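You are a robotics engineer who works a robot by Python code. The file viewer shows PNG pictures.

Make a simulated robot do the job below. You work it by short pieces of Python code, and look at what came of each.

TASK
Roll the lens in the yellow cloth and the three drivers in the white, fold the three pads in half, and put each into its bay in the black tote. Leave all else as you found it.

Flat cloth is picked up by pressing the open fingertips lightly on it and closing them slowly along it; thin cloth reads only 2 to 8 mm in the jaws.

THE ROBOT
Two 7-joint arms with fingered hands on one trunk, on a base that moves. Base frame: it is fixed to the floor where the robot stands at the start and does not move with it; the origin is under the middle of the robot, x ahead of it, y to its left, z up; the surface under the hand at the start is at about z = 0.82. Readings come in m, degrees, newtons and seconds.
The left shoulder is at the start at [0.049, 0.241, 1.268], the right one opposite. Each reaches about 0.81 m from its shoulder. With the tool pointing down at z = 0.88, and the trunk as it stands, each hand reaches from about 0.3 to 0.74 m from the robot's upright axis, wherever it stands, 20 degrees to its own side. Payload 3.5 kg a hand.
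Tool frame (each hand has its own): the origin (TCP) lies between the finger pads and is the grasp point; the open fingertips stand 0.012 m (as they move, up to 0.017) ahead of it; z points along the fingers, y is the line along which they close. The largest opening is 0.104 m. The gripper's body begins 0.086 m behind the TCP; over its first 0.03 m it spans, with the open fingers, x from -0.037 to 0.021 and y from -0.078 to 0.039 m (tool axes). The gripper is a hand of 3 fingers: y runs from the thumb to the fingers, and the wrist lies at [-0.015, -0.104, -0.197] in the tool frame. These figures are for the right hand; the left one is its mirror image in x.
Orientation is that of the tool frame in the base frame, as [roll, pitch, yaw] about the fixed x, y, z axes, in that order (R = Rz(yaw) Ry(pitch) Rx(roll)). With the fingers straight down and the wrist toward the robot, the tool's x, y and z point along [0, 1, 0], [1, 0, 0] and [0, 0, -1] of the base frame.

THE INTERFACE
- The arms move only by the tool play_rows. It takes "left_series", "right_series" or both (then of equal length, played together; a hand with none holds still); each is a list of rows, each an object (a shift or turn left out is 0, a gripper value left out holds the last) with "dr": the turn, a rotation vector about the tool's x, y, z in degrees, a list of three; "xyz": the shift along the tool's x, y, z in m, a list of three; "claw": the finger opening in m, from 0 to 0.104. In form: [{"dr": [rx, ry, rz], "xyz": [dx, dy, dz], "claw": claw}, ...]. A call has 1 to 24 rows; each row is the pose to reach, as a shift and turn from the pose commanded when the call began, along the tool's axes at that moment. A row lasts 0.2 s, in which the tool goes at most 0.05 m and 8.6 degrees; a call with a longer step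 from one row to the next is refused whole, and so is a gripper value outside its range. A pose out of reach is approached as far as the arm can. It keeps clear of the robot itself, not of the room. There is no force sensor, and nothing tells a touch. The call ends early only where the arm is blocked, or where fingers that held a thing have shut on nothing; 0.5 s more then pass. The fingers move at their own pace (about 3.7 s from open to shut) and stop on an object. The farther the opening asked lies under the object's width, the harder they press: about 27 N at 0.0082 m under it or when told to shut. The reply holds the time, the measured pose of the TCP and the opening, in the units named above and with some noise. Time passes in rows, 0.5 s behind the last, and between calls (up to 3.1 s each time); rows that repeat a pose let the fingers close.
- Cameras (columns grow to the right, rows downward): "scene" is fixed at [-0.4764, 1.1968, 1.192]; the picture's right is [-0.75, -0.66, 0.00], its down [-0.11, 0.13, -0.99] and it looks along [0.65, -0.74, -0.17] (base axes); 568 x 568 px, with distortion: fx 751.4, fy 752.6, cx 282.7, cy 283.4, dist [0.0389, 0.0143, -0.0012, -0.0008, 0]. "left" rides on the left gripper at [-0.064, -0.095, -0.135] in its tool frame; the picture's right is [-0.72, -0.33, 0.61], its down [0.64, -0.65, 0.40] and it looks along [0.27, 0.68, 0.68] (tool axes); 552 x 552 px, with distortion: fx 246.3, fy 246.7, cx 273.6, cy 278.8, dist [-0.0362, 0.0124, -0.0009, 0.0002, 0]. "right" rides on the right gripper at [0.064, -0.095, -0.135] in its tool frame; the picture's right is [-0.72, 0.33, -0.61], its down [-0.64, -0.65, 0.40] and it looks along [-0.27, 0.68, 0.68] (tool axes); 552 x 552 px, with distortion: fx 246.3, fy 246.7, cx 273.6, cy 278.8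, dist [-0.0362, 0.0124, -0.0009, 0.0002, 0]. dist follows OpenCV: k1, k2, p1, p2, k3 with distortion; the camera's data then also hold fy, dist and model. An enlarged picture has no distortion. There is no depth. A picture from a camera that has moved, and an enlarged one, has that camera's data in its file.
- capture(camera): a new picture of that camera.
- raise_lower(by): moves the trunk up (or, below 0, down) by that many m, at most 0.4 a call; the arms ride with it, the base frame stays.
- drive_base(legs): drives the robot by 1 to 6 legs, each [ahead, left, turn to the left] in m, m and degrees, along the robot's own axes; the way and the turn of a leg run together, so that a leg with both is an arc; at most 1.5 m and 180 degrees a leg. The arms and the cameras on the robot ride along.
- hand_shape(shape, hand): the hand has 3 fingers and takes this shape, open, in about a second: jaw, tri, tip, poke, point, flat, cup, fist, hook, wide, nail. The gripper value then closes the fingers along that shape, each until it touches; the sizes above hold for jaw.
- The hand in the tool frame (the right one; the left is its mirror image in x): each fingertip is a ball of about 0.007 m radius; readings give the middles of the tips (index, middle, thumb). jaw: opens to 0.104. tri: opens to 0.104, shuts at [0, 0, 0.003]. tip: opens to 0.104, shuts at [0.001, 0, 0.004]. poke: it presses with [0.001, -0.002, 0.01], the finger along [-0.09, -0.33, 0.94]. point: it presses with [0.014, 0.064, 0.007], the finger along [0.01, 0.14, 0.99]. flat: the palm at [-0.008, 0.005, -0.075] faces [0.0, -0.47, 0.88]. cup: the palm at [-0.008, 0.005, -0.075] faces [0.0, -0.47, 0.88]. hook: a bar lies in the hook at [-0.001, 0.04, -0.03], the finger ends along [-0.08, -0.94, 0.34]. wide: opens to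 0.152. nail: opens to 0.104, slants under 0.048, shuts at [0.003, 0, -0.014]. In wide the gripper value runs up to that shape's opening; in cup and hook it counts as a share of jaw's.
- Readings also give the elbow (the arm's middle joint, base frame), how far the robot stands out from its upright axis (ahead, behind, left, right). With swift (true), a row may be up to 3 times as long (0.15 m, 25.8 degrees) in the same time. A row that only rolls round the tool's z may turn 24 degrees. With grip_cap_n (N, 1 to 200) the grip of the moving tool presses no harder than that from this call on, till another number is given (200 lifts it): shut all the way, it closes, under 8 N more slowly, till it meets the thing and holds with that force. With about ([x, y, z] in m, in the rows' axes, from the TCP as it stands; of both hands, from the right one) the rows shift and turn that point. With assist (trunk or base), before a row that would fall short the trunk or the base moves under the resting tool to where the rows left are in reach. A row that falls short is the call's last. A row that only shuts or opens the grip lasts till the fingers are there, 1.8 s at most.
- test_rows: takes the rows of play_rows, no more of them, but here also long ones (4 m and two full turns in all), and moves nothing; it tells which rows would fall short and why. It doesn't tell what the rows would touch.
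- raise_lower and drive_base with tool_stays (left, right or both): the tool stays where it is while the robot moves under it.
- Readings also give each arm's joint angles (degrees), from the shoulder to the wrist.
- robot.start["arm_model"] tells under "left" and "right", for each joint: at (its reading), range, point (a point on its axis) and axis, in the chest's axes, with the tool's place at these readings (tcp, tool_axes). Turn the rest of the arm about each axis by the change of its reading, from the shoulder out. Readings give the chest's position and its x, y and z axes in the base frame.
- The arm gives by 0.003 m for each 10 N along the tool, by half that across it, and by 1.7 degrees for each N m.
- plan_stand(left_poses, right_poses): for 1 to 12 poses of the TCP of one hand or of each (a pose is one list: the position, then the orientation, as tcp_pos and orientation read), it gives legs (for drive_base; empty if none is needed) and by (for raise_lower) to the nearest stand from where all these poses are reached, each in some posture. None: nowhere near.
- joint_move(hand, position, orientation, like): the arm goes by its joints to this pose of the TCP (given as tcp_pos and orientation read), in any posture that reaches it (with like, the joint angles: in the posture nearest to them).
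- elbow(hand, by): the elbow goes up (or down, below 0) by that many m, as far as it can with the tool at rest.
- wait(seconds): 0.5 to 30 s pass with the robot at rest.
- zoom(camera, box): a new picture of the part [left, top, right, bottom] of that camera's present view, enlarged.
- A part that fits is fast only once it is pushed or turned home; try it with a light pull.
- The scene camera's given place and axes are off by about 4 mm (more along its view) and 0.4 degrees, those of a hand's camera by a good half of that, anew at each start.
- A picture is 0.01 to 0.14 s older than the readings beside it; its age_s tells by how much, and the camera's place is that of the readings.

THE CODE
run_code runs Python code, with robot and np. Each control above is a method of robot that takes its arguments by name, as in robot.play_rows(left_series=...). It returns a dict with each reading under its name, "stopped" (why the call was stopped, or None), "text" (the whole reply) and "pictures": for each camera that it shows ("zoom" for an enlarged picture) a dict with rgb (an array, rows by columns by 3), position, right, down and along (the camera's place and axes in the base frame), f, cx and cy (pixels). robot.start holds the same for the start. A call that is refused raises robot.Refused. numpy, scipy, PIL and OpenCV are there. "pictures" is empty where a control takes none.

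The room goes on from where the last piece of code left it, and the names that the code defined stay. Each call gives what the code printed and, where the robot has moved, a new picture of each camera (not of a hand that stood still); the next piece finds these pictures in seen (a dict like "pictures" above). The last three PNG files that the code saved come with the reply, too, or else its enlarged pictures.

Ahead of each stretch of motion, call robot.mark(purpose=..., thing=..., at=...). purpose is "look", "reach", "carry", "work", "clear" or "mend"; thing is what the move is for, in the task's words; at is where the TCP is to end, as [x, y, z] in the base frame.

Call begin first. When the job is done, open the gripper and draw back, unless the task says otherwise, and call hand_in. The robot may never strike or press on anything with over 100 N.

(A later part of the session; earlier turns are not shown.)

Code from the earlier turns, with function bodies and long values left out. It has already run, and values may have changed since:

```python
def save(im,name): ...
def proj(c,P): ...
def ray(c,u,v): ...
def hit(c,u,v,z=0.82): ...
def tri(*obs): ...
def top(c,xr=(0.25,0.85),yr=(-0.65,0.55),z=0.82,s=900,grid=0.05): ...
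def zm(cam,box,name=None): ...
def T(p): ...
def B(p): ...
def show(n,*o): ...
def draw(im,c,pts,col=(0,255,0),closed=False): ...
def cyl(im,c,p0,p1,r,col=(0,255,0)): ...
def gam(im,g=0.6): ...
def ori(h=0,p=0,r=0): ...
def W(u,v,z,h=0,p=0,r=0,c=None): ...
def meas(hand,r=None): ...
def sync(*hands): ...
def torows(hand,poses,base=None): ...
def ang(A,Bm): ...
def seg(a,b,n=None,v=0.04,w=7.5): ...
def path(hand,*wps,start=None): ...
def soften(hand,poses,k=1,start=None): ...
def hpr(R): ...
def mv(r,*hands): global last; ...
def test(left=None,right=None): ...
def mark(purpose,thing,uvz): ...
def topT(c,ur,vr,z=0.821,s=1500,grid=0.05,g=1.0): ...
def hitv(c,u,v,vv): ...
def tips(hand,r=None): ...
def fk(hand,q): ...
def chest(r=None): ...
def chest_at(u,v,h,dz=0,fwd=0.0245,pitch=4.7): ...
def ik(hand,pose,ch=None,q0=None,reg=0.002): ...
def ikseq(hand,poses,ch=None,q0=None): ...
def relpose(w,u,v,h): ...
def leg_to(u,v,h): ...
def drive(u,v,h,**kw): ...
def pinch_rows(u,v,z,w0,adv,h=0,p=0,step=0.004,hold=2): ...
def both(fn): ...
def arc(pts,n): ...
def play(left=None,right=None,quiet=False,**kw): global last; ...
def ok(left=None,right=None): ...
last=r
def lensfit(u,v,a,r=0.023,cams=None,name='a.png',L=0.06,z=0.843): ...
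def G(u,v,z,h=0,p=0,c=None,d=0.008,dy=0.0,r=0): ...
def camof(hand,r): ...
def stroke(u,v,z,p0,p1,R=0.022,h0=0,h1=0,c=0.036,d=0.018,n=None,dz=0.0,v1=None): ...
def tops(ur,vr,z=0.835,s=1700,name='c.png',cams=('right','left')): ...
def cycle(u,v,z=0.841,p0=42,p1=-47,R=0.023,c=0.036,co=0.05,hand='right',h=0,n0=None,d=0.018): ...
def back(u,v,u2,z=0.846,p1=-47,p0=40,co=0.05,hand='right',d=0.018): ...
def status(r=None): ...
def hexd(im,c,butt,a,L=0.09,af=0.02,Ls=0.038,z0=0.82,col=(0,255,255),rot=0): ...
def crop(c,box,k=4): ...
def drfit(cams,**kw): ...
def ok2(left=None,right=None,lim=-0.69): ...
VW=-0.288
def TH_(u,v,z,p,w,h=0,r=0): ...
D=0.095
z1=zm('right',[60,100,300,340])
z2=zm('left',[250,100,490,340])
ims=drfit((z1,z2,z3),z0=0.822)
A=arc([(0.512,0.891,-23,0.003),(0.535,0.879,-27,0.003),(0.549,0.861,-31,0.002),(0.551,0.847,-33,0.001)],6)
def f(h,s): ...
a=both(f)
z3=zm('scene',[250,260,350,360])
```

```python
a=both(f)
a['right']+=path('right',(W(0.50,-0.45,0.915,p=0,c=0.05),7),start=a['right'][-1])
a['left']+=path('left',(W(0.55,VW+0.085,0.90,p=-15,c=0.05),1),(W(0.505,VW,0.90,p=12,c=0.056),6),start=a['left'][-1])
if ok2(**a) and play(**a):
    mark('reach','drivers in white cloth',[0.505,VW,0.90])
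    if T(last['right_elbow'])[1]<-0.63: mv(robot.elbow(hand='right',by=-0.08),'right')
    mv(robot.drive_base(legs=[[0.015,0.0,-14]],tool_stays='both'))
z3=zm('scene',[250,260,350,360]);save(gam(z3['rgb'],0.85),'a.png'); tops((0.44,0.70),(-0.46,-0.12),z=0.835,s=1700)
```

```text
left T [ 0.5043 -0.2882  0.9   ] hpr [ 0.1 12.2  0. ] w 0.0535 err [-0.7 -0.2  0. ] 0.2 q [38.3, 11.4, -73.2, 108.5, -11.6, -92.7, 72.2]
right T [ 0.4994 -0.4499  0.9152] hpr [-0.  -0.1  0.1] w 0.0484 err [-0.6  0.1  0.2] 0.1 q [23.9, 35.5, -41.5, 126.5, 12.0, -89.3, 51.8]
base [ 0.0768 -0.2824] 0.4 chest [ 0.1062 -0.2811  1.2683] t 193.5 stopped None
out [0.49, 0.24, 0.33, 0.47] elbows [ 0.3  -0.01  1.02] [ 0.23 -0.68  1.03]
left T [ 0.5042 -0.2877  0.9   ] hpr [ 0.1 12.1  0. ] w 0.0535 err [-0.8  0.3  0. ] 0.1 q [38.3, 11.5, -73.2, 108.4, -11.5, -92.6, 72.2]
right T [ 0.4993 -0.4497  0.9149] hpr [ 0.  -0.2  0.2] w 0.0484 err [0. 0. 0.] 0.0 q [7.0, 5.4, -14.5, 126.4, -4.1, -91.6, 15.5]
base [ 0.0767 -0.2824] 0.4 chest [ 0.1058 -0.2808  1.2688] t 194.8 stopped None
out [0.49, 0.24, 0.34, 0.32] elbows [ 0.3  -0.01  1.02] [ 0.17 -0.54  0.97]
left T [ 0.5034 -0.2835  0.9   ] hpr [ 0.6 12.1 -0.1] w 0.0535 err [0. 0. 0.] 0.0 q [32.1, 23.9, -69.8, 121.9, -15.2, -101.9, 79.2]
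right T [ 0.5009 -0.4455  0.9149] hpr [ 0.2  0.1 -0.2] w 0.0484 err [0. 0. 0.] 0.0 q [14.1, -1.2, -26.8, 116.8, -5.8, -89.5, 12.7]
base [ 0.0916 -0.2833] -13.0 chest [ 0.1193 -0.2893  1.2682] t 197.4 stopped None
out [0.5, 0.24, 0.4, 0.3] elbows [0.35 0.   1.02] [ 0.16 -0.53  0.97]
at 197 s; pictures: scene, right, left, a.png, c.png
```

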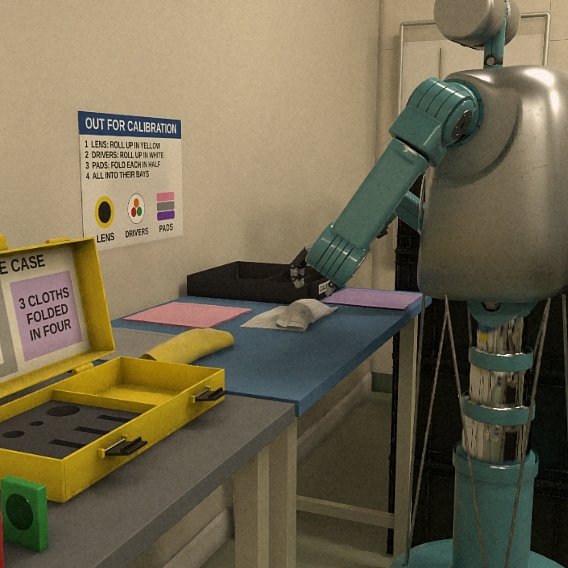

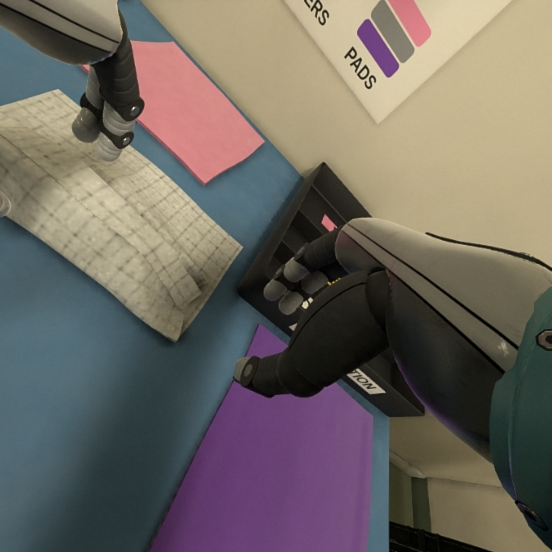

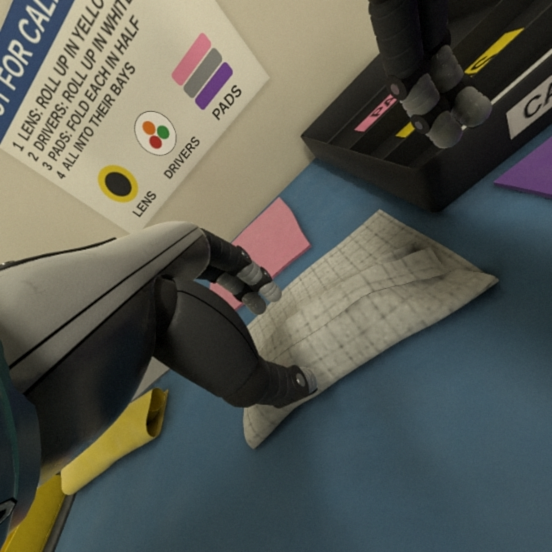

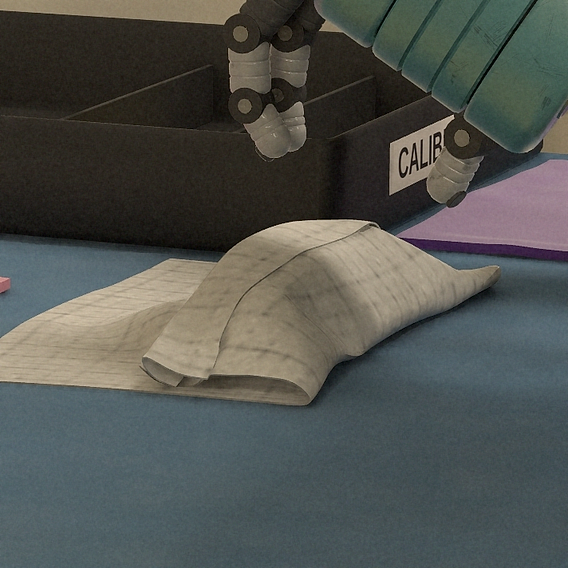

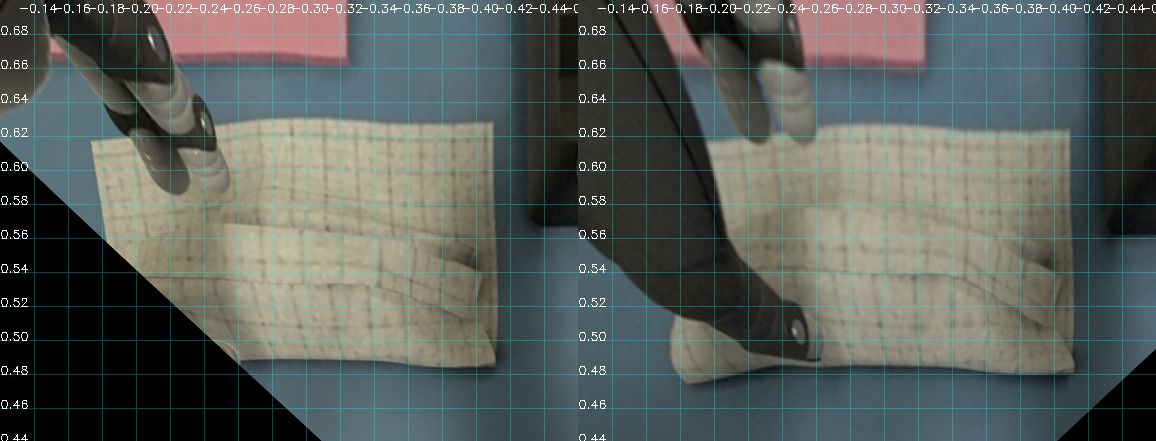

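```python
def tstroke(u,v,z,p0=41,p1=-49,R=0.023,c=0.039,d=0.018,rise=0.007,h0=0):
    n=int(np.ceil((p0-p1)/7.0)); th=p0-p1
    return [G(u+R*np.radians(th)*t,v,z+rise*np.sin(np.pi*th*t/120),h=h0*(1-t),p=p0-th*t,c=c,d=d) for t in np.arange(1,n+1)/n]
mark('work','drivers in white cloth',[0.565,VW,0.856])
u0=0.516
pl=path('left',(G(u0,VW,0.845,p=38,c=0.054,d=0.046),4),(G(u0,VW,0.841,p=41,c=0.05,d=0.024),2),(G(u0,VW,0.8385,p=41,c=0.039,d=0.018),3))+tstroke(u0,VW,0.8385)
if ok2(left=pl): play(left=pl,grip_cap_n=10)
print(T(tips('left')))
z3=zm('scene',[240,260,340,360]);save(gam(z3['rgb'],0.85),'a.png'); z1=zm('right',[0,50,260,310],'b.png'); tops((0.44,0.70),(-0.46,-0.12),z=0.835,s=1700)
```

```text
left T [ 0.5659 -0.2889  0.8559] hpr [  0.2 -49.2  -0.3] w 0.0396 err [ 0.2 -0.9  0.6] 0.4 q [54.3, 7.7, -46.7, 54.7, 46.5, -98.7, 44.4]
right T [ 0.501  -0.4456  0.9147] hpr [ 0.2  0.1 -0.2] w 0.0484 err [ 0.2 -0.2 -0.2] 0.0 q [14.0, -1.2, -26.8, 116.7, -5.8, -89.5, 12.7]
base [ 0.0916 -0.2833] -13.0 chest [ 0.1196 -0.2892  1.2685] t 202.2 stopped None
out [0.6, 0.24, 0.34, 0.3] elbows [ 0.43 -0.09  1.09] [ 0.16 -0.53  0.97]
[[ 0.5801 -0.2955  0.8338]
 [ 0.5804 -0.2785  0.8329]
 [ 0.5461 -0.2887  0.8742]]
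at 202 s; pictures: scene, left, a.png, b.png, c.png
```

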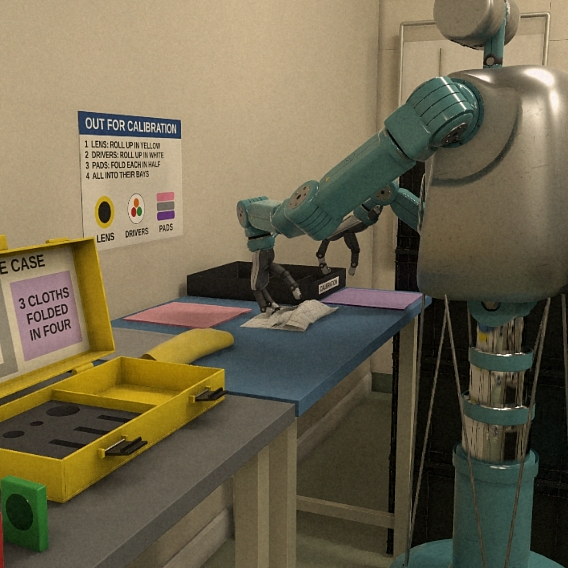

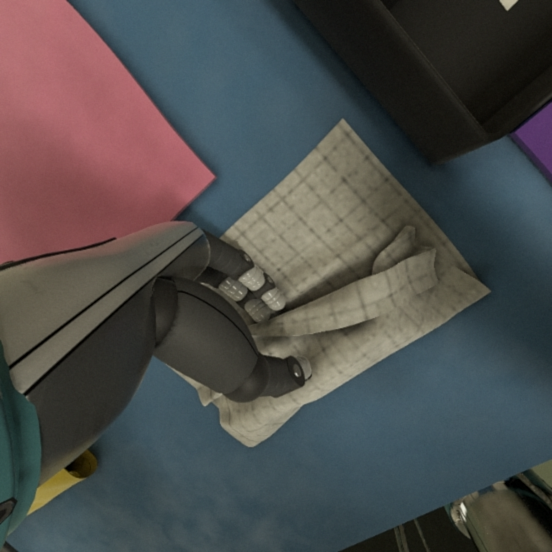

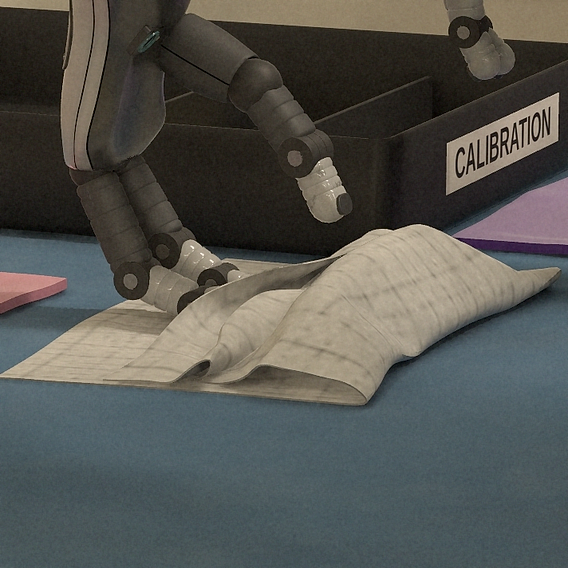

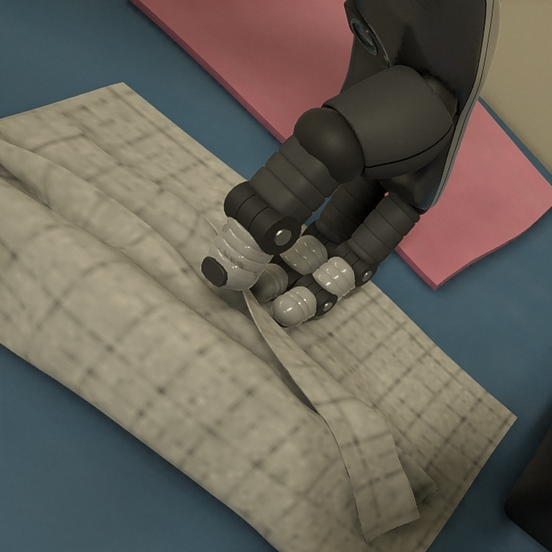

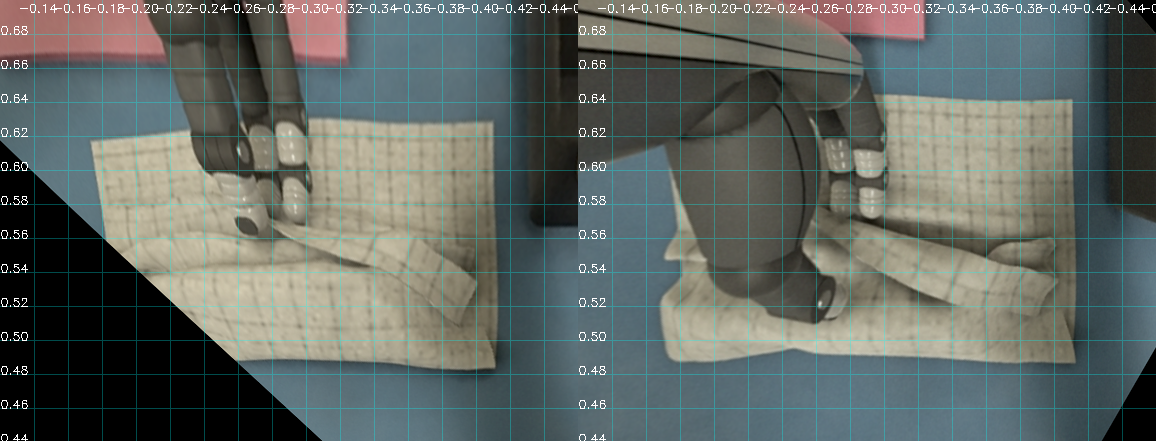

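```python
mark('work','drivers in white cloth',[0.52,VW,0.838])
pl=path('left',(W(0.562,VW,0.872,p=-41,c=0.062),1),(W(0.535,VW,0.888,p=-12,c=0.062),4),(W(0.521,VW,0.878,p=2,c=0.062),2),(W(0.520,VW,0.85,p=3,c=0.062),2),(W(0.520,VW,0.8365,p=3,c=0.062),2))
pl+=[W(0.520,VW,0.8365,p=3,c=c_) for c_ in(0.056,0.05,0.044,0.038,0.032,0.026,0.026)]
if ok2(left=pl): play(left=pl,grip_cap_n=8)
print(T(tips('left')))
z3=zm('scene',[250,270,350,370]);save(gam(z3['rgb'],0.85),'a.png'); z1=zm('right',[0,50,260,310],'b.png')
```

```text
left T [ 0.5203 -0.2883  0.836 ] hpr [-0.1  2.9  0.1] w 0.0407 err [ 0.3 -0.3 -0.5] 0.2 q [36.2, 24.5, -72.0, 108.6, -2.4, -90.8, 83.6]
right T [ 0.5012 -0.4458  0.9146] hpr [ 0.2  0.1 -0.2] w 0.0484 err [ 0.3 -0.3 -0.3] 0.0 q [14.0, -1.2, -26.8, 116.7, -5.8, -89.4, 12.7]
base [ 0.0916 -0.2833] -13.0 chest [ 0.1197 -0.2894  1.2688] t 206.6 stopped None
out [0.5, 0.24, 0.4, 0.3] elbows [0.37 0.   1.03] [ 0.16 -0.53  0.97]
[[ 0.5494 -0.2947  0.8331]
 [ 0.5498 -0.2773  0.8334]
 [ 0.4945 -0.2884  0.8311]]
at 207 s; pictures: scene, left, a.png, b.png
```

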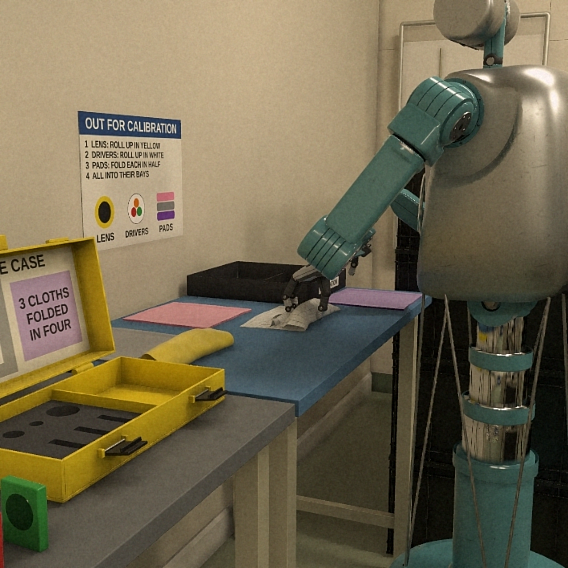

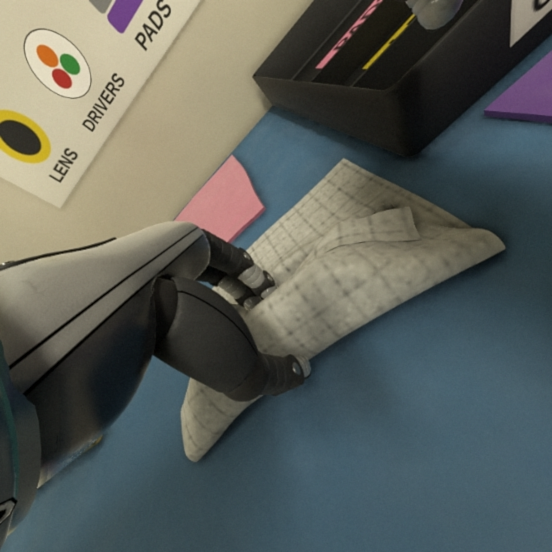

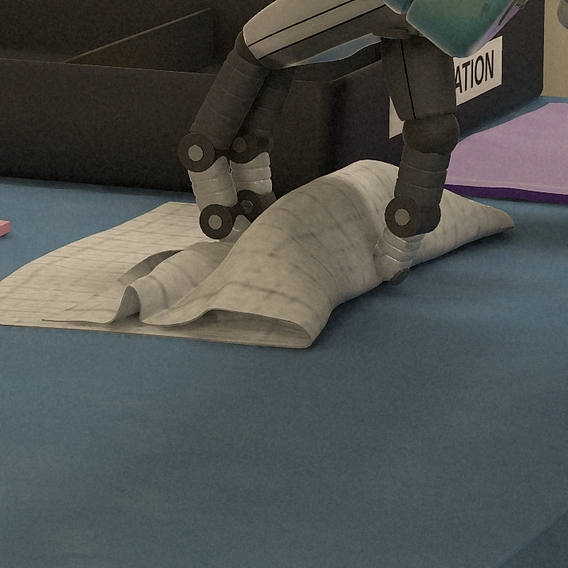

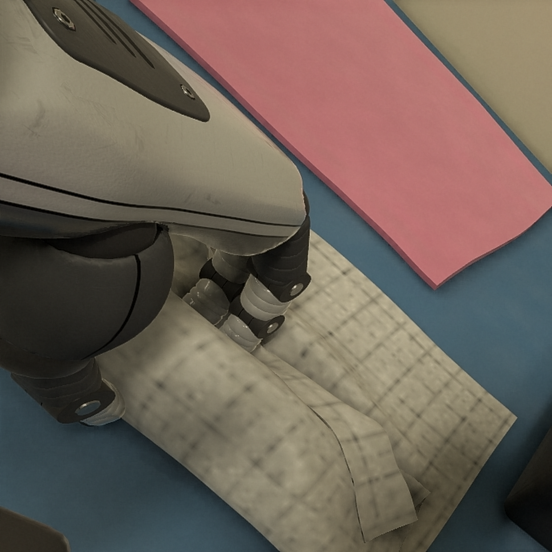

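```python
def FI(u,v,z,p,w,c=None,h=0): return G(u,v,z,h=h,p=p,c=c,d=0.0035,dy=(w/2+0.008))
mark('work','drivers in white cloth',[0.542,VW,0.862])
pl=[FI(0.549+0.003*t,VW,0.834+0.003*t*t,3-61*t,0.0405) for t in np.arange(1,10)/9]
if ok2(left=pl): play(left=pl)
print(T(tips('left')))
z3=zm('scene',[245,265,345,365]);save(gam(z3['rgb'],0.85),'a.png'); z1=zm('right',[0,50,260,310],'b.png')
```

```text
left T [ 0.5402 -0.2882  0.8628] hpr [ -0.2 -58.    0. ] w 0.023 err [ 0.2 -0.2 -0. ] 0.2 q [57.8, 8.6, -54.7, 50.6, 59.7, -100.5, 45.4]
right T [ 0.5012 -0.4458  0.9147] hpr [ 0.2  0.1 -0.2] w 0.0484 err [ 0.3 -0.3 -0.2] 0.0 q [14.1, -1.2, -26.8, 116.8, -5.8, -89.6, 12.7]
base [ 0.0916 -0.2833] -13.0 chest [ 0.1198 -0.2894  1.268 ] t 209.4 stopped None
out [0.6, 0.24, 0.34, 0.3] elbows [ 0.44 -0.09  1.1 ] [ 0.16 -0.53  0.97]
[[ 0.5464 -0.294   0.8479]
 [ 0.5479 -0.2773  0.8452]
 [ 0.5336 -0.2895  0.8723]]
at 209 s; pictures: scene, left, a.png, b.png
```

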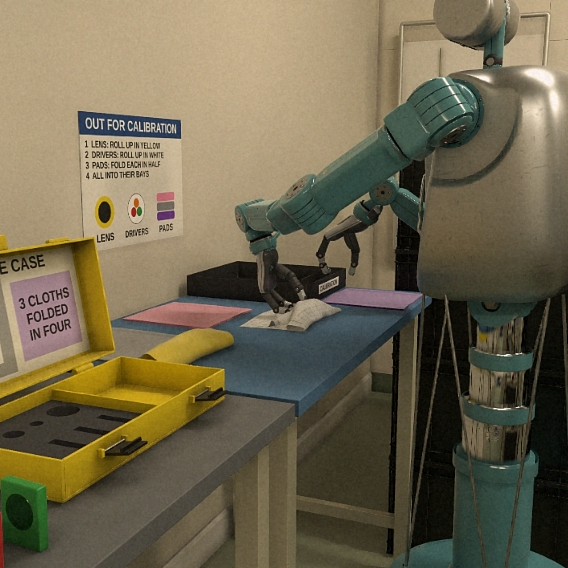

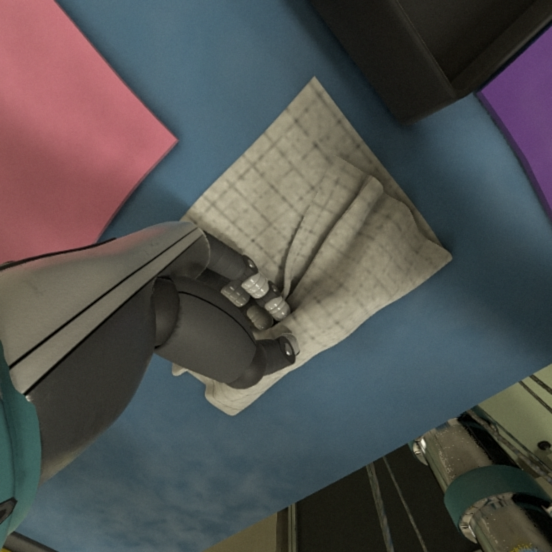

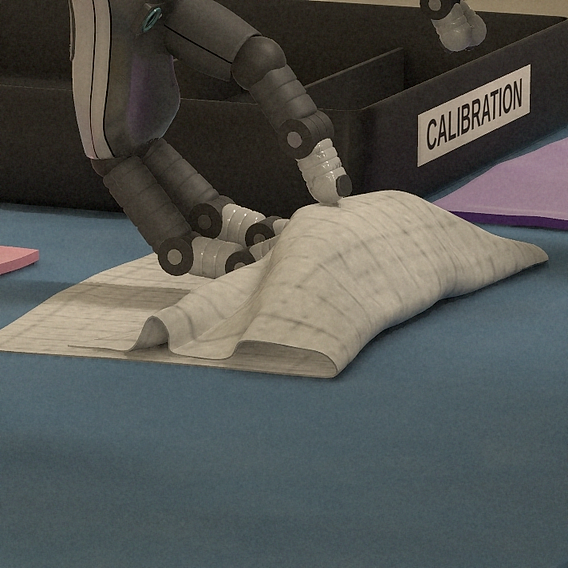

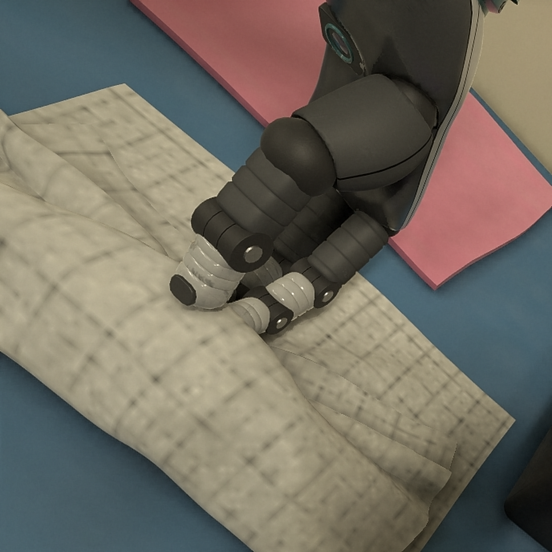

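```python
VL,VR=-0.19,-0.38
mark('mend','drivers in white cloth',[0.492,VR,0.865])
pl=path('left',(W(0.545,VW,0.865,p=-55,c=0.04),2),(W(0.556,VW,0.895,p=-40,c=0.04),2),(W(0.50,VL,0.89,p=-5,c=0.036),5),(W(0.492,VL,0.868,p=0,c=0.036),2))
pr=path('right',(W(0.50,-0.445,0.915,c=0.036),5),(W(0.494,VR,0.885,c=0.036),4),(W(0.492,VR,0.868,c=0.036),2))
if ok2(left=pl,right=pr): play(left=pl,right=pr)
z3=zm('scene',[250,270,350,370]);save(gam(z3['rgb'],0.85),'a.png'); tops((0.44,0.70),(-0.46,-0.12),z=0.827,s=1700)
z1=zm('right',[170,200,370,400]);z2=zm('left',[180,200,380,400]); save(np.hstack([z1['rgb'],z2['rgb']]),'b.png')
```

```text
left T [ 0.4926 -0.1897  0.8684] hpr [ 0. -0.  0.] w 0.0349 err [0.6 0.3 0.4] 0.0 q [32.7, 44.7, -68.5, 128.7, 4.8, -91.2, 84.5]
right T [ 0.4922 -0.3798  0.8686] hpr [ 0.1 -0.1  0.1] w 0.0342 err [0.2 0.2 0.6] 0.2 q [22.1, 7.9, -50.2, 108.3, -4.5, -84.2, 39.4]
base [ 0.0916 -0.2833] -13.0 chest [ 0.1197 -0.2894  1.2686] t 212.9 stopped None
out [0.48, 0.24, 0.5, 0.33] elbows [0.35 0.1  1.07] [ 0.19 -0.57  0.98]
at 213 s; pictures: scene, right, left, a.png, c.png, b.png
```

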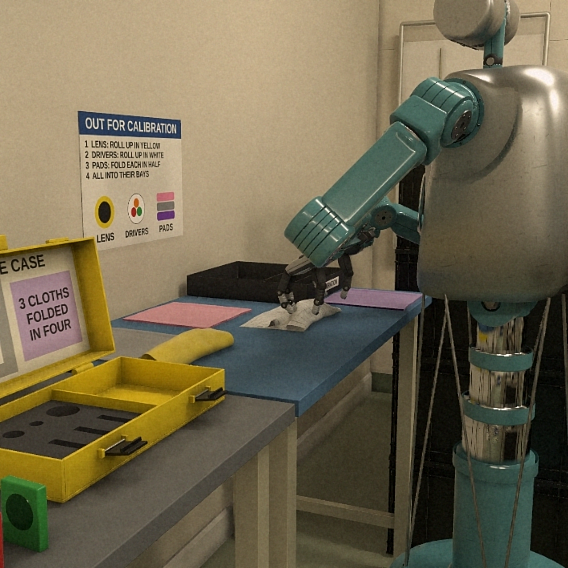

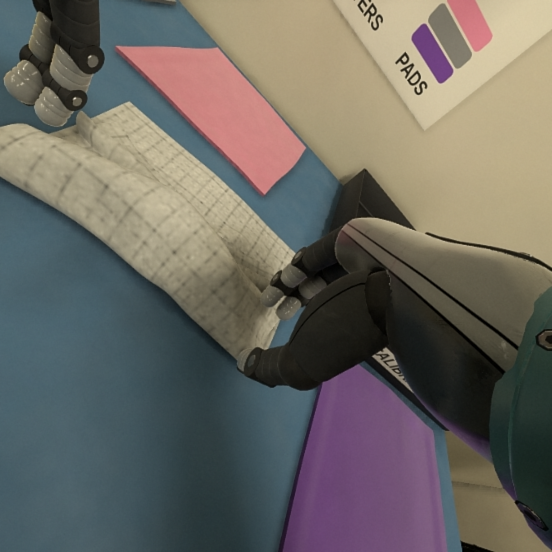

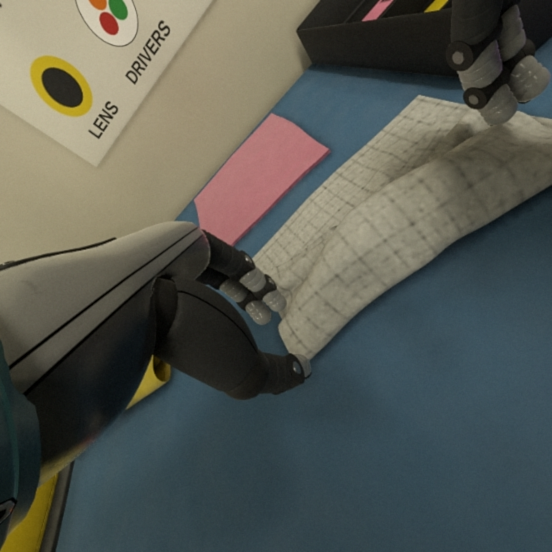

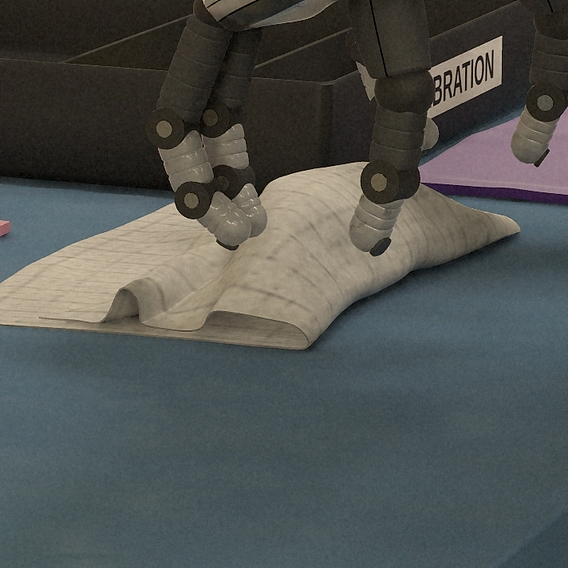

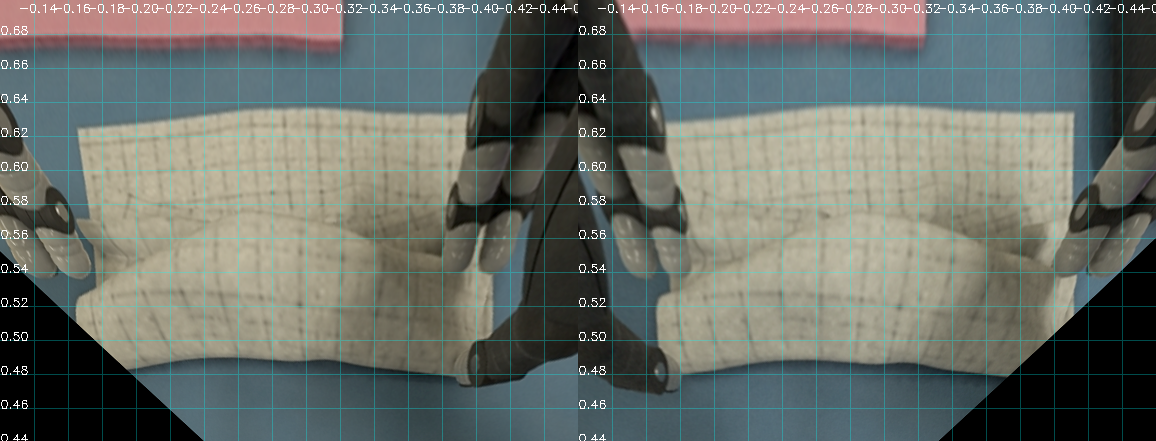

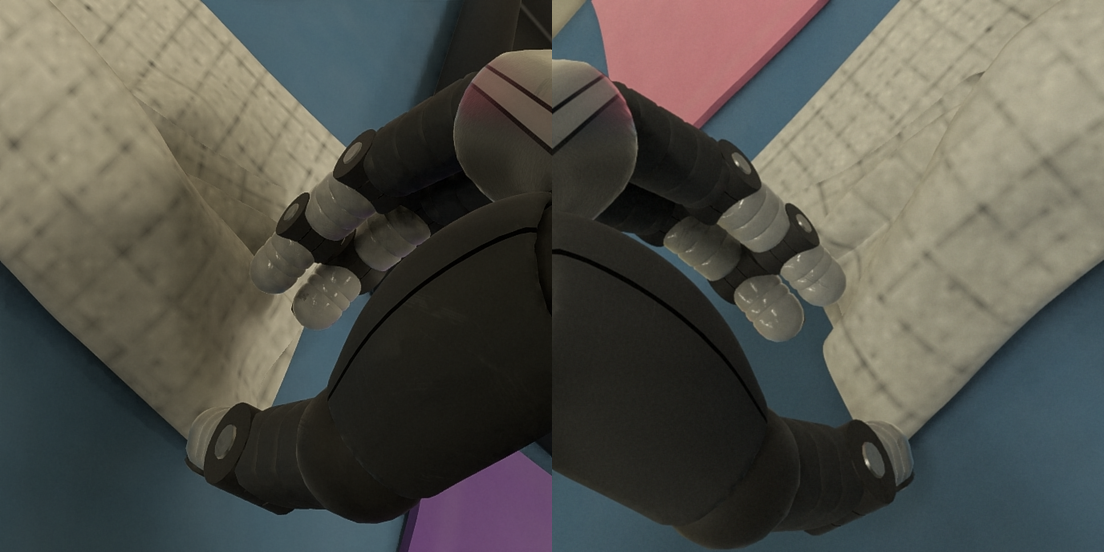

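```python
mark('work','white cloth',[0.492,VR,0.833])
def f(h,s):
    v,u0=(VL,0.4925) if s>0 else (VR,0.4875)
    a=path(h,(W(u0,v,0.845,c=0.034),2),(W(u0,v,0.8325,c=0.034),2))
    a+=[W(u0+0.004*t,v,0.8325,c=0.034*(1-t)) for t in np.arange(1,9)/8]
    return a+[a[-1]]*2
a=both(f)
if ok2(**a): play(**a,grip_cap_n=20)
print(T(tips('left')),T(tips('right')))
z3=zm('scene',[250,270,350,370]);save(gam(z3['rgb'],0.85),'a.png')
z1=zm('right',[170,220,370,420]);z2=zm('left',[180,220,380,420]); save(np.hstack([z1['rgb'],z2['rgb']]),'b.png')
```

```text
left T [ 0.4974 -0.1904  0.8328] hpr [ 0. -0.  0.] w 0.0049 err [ 0.9 -0.4  0.3] 0.0 q [30.3, 43.4, -69.6, 122.2, 1.4, -85.3, 85.2]
right T [ 0.4914 -0.379   0.8333] hpr [0.1 0.  0.1] w 0.0064 err [-0.1  1.   0.8] 0.1 q [20.0, 8.3, -51.0, 103.2, -6.3, -77.6, 40.7]
base [ 0.0916 -0.2833] -13.0 chest [ 0.1197 -0.2895  1.2686] t 217.3 stopped None
out [0.46, 0.24, 0.5, 0.33] elbows [0.34 0.1  1.06] [ 0.18 -0.57  0.98]
[[ 0.5046 -0.1978  0.8293]
 [ 0.5046 -0.1805  0.8312]
 [ 0.4937 -0.1915  0.8314]] [[ 0.5013 -0.3724  0.8307]
 [ 0.4986 -0.3905  0.8311]
 [ 0.4889 -0.3761  0.8328]]
at 217 s; pictures: scene, right, left, a.png, b.png
```

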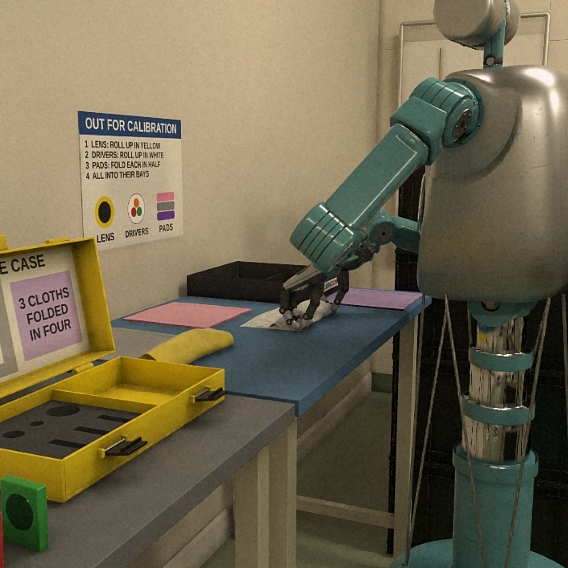

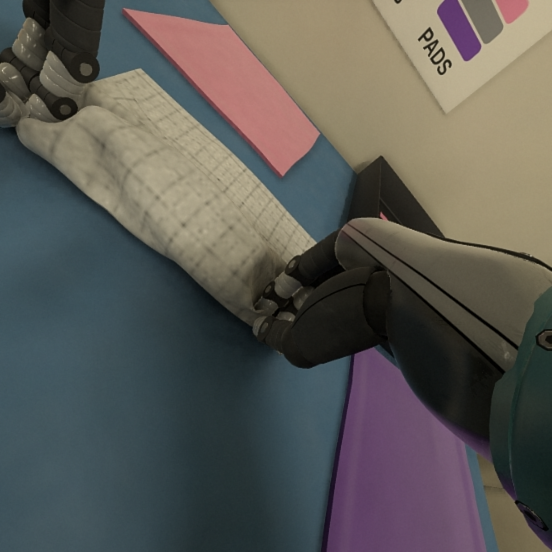

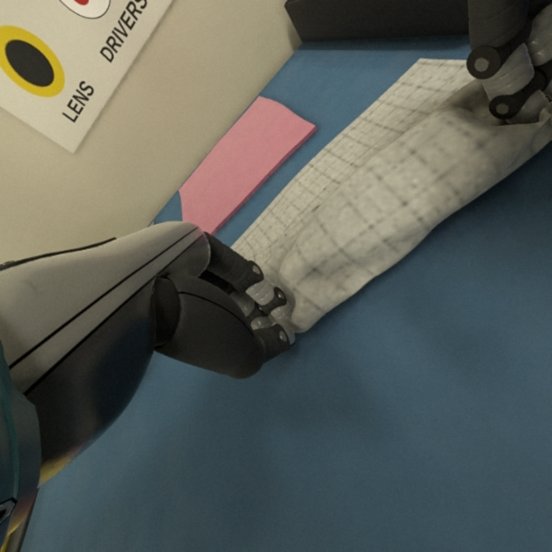

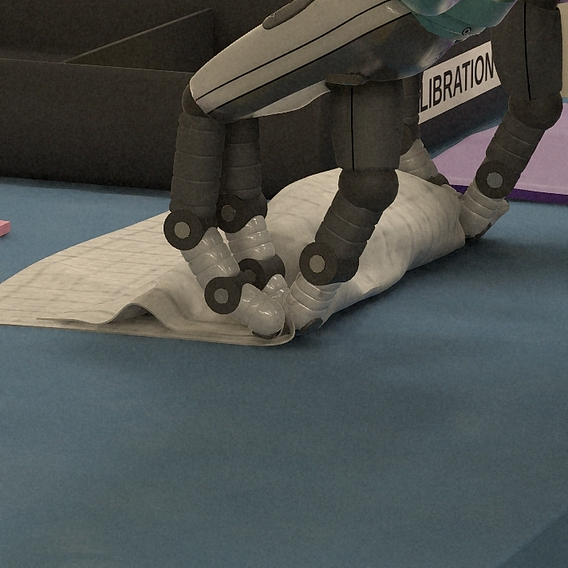

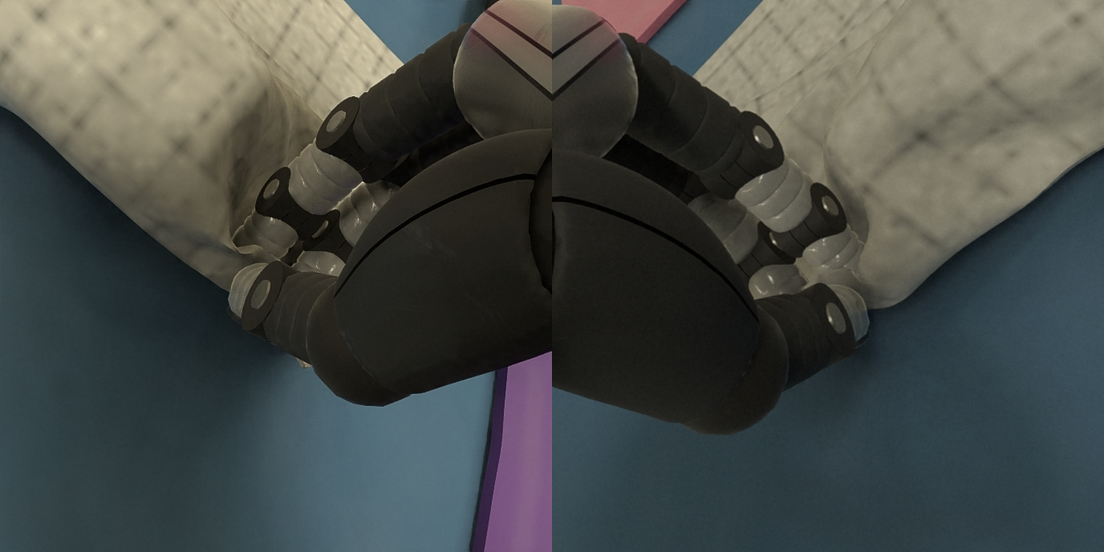

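```python
mark('work','drivers in white cloth',[0.52,VR,0.872])
def f(h,s):
    v,u0=(VL,0.4965) if s>0 else (VR,0.4915)
    A=arc([(u0,0.8325,0,0),(u0+0.008,0.855,-3,0.002),(0.522,0.874,-7,0.003)],7)
    return [W(u,v+s*dv,z,p=p) for u,z,p,dv in A]
a=both(f)
if ok2(**a): play(**a)
z3=zm('scene',[250,265,350,365]);save(gam(z3['rgb'],0.85),'a.png'); tops((0.44,0.70),(-0.46,-0.12),z=0.83,s=1700)
```

```text
left T [ 0.5223 -0.1875  0.8741] hpr [ 0.  -6.9  0. ] w 0.0024 err [ 0.3 -0.5  0.1] 0.1 q [38.0, 44.5, -63.7, 122.4, 19.3, -88.9, 78.7]
right T [ 0.5221 -0.3819  0.8751] hpr [ 0.1 -7.   0.1] w 0.0064 err [0.1 1.1 1.1] 0.1 q [29.3, 3.0, -46.1, 98.7, 3.2, -88.5, 34.9]
base [ 0.0916 -0.2833] -13.0 chest [ 0.1197 -0.2895  1.2684] t 219.3 stopped None
out [0.5, 0.24, 0.5, 0.31] elbows [0.37 0.1  1.08] [ 0.23 -0.56  1.  ]
at 220 s; pictures: scene, right, left, a.png, c.png
```

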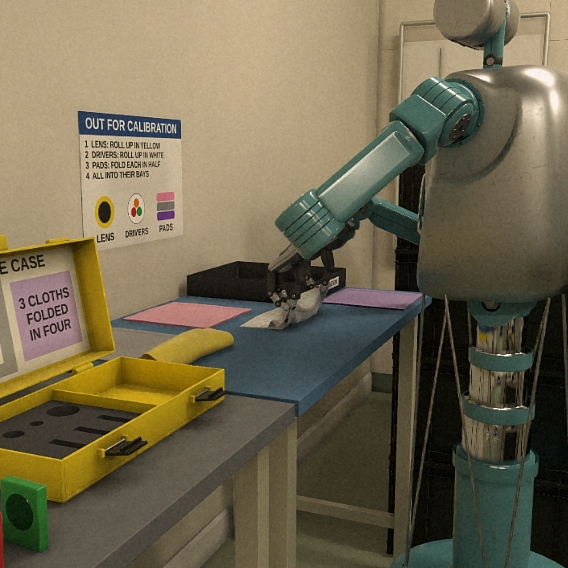

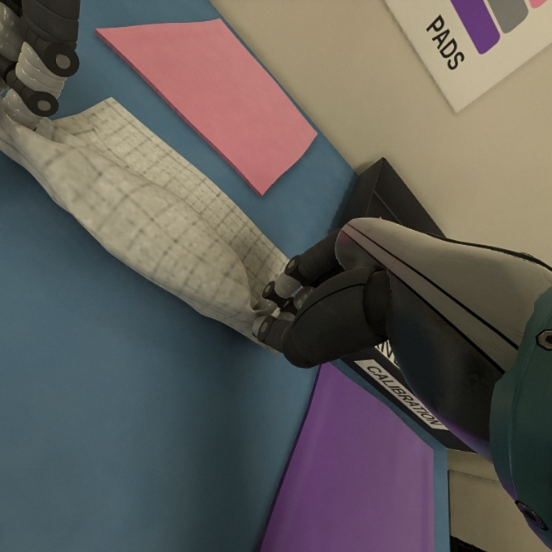

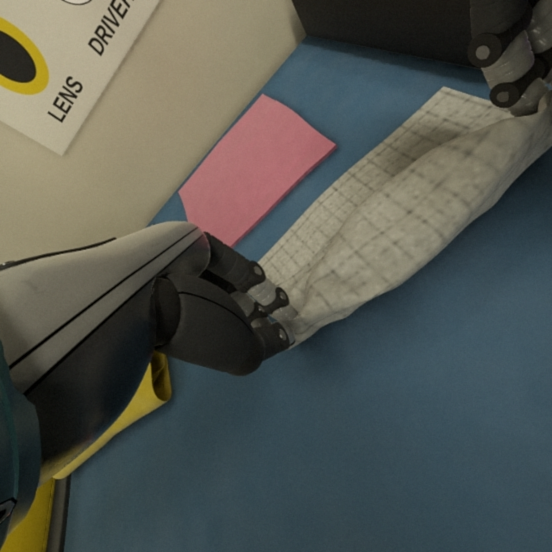

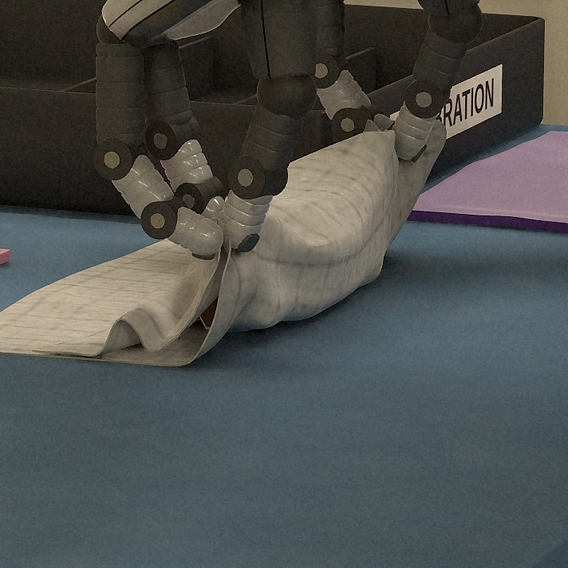

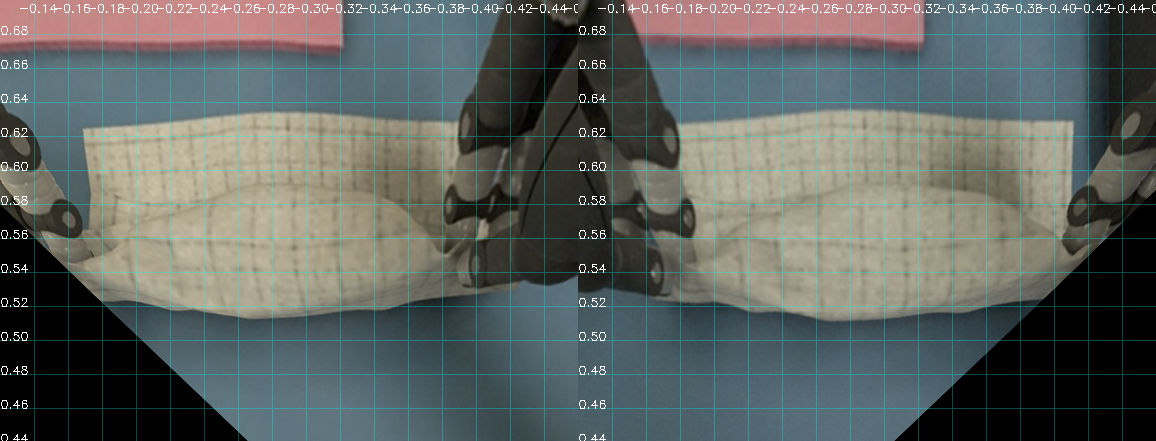

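```python
mark('work','drivers in white cloth',[0.565,VR,0.876])
def f(h,s):
    v=VL if s>0 else VR
    A=arc([(0.522,0.874,-7,0.003),(0.543,0.880,-11,0.003),(0.566,0.877,-15,0.003)],6)
    return [W(u,v+s*dv,z,p=p) for u,z,p,dv in A]
a=both(f)
if ok2(**a): play(**a)
z3=zm('scene',[235,265,335,365]);save(gam(z3['rgb'],0.85),'a.png'); tops((0.46,0.72),(-0.46,-0.12),z=0.83,s=1700)
```

```text
left T [ 0.5662 -0.1872  0.8769] hpr [ -0.1 -14.8  -0.1] w 0.0024 err [ 0.2 -0.2 -0.1] 0.2 q [44.1, 41.4, -59.5, 109.2, 33.3, -86.3, 68.8]
right T [ 0.5666 -0.3821  0.8772] hpr [  0.1 -14.8  -0.2] w 0.0064 err [0.6 0.9 0.2] 0.3 q [41.9, -1.5, -45.9, 79.9, 13.3, -88.4, 33.3]
base [ 0.0916 -0.2833] -13.0 chest [ 0.1197 -0.2894  1.2688] t 221.9 stopped None
out [0.55, 0.24, 0.5, 0.3] elbows [0.39 0.08 1.09] [ 0.28 -0.54  1.04]
at 222 s; pictures: scene, right, left, a.png, c.png
```

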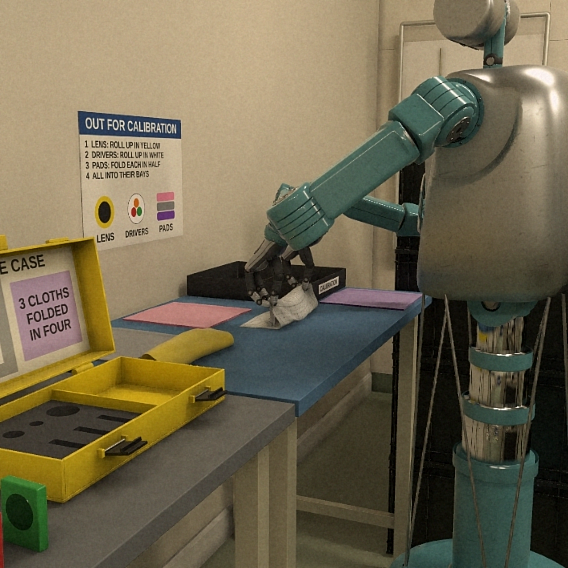

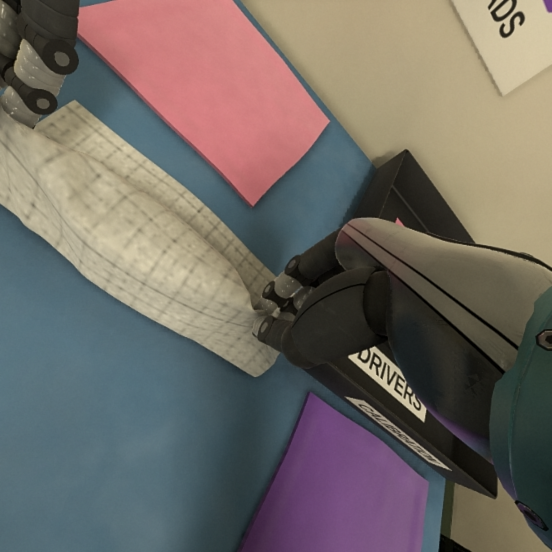

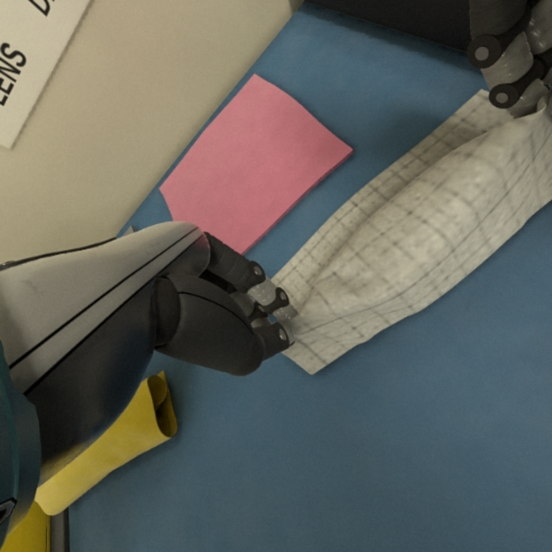

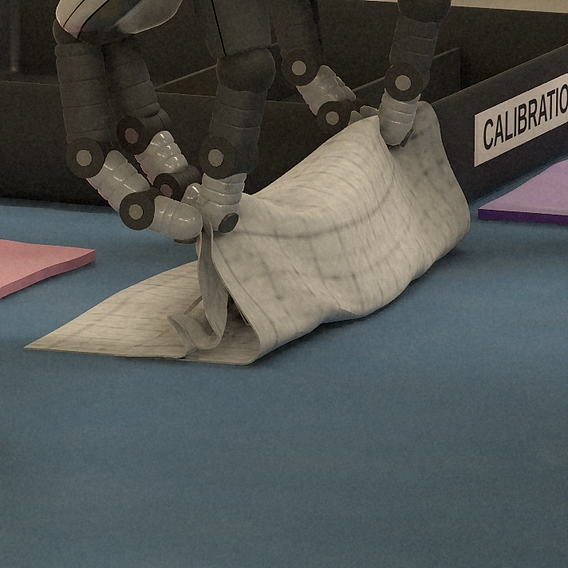

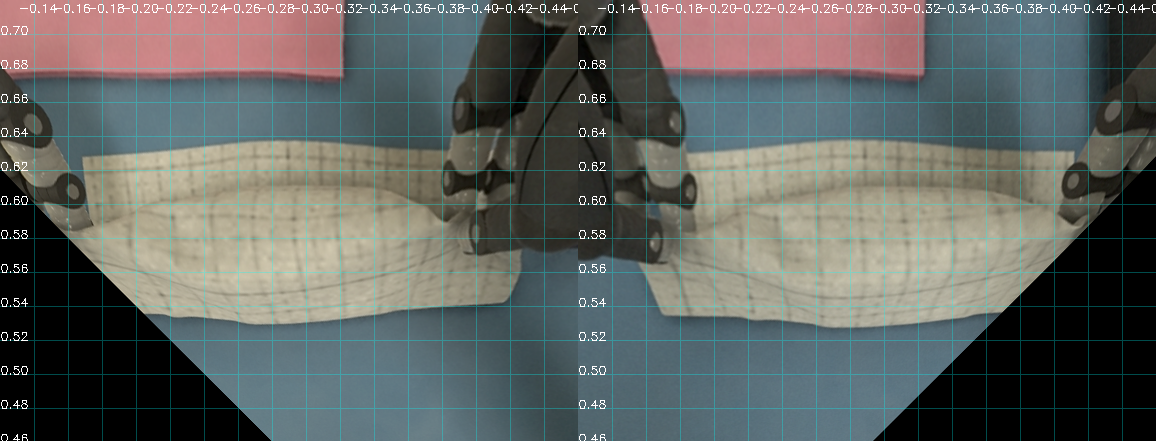

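```python
mark('work','drivers in white cloth',[0.62,VR,0.865])
def f(h,s):
    v=VL if s>0 else VR
    A=arc([(0.566,0.877,-15,0.003),(0.595,0.875,-15,0.003),(0.622,0.866,-15,0.002)],7)
    return [W(u,v+s*dv,z,p=p) for u,z,p,dv in A]
a=both(f)
if ok2(**a): play(**a)
z3=zm('scene',[225,265,325,365]);save(gam(z3['rgb'],0.85),'a.png'); tops((0.46,0.72),(-0.46,-0.12),z=0.83,s=1700)
```

```text
left T [ 0.622  -0.189   0.8661] hpr [ -0.1 -14.8  -0.1] w 0.0024 err [ 0.  -1.   0.1] 0.2 q [48.5, 36.8, -59.0, 94.5, 35.4, -80.6, 61.1]
right T [ 0.6222 -0.3814  0.867 ] hpr [  0.1 -15.1   0.2] w 0.0064 err [0.2 0.6 1. ] 0.2 q [55.8, -3.6, -56.2, 57.6, 26.3, -75.1, 35.7]
base [ 0.0916 -0.2833] -13.0 chest [ 0.1197 -0.2895  1.2684] t 224.0 stopped None
out [0.61, 0.24, 0.48, 0.3] elbows [0.41 0.06 1.09] [ 0.33 -0.54  1.09]
at 224 s; pictures: scene, right, left, a.png, c.png
```

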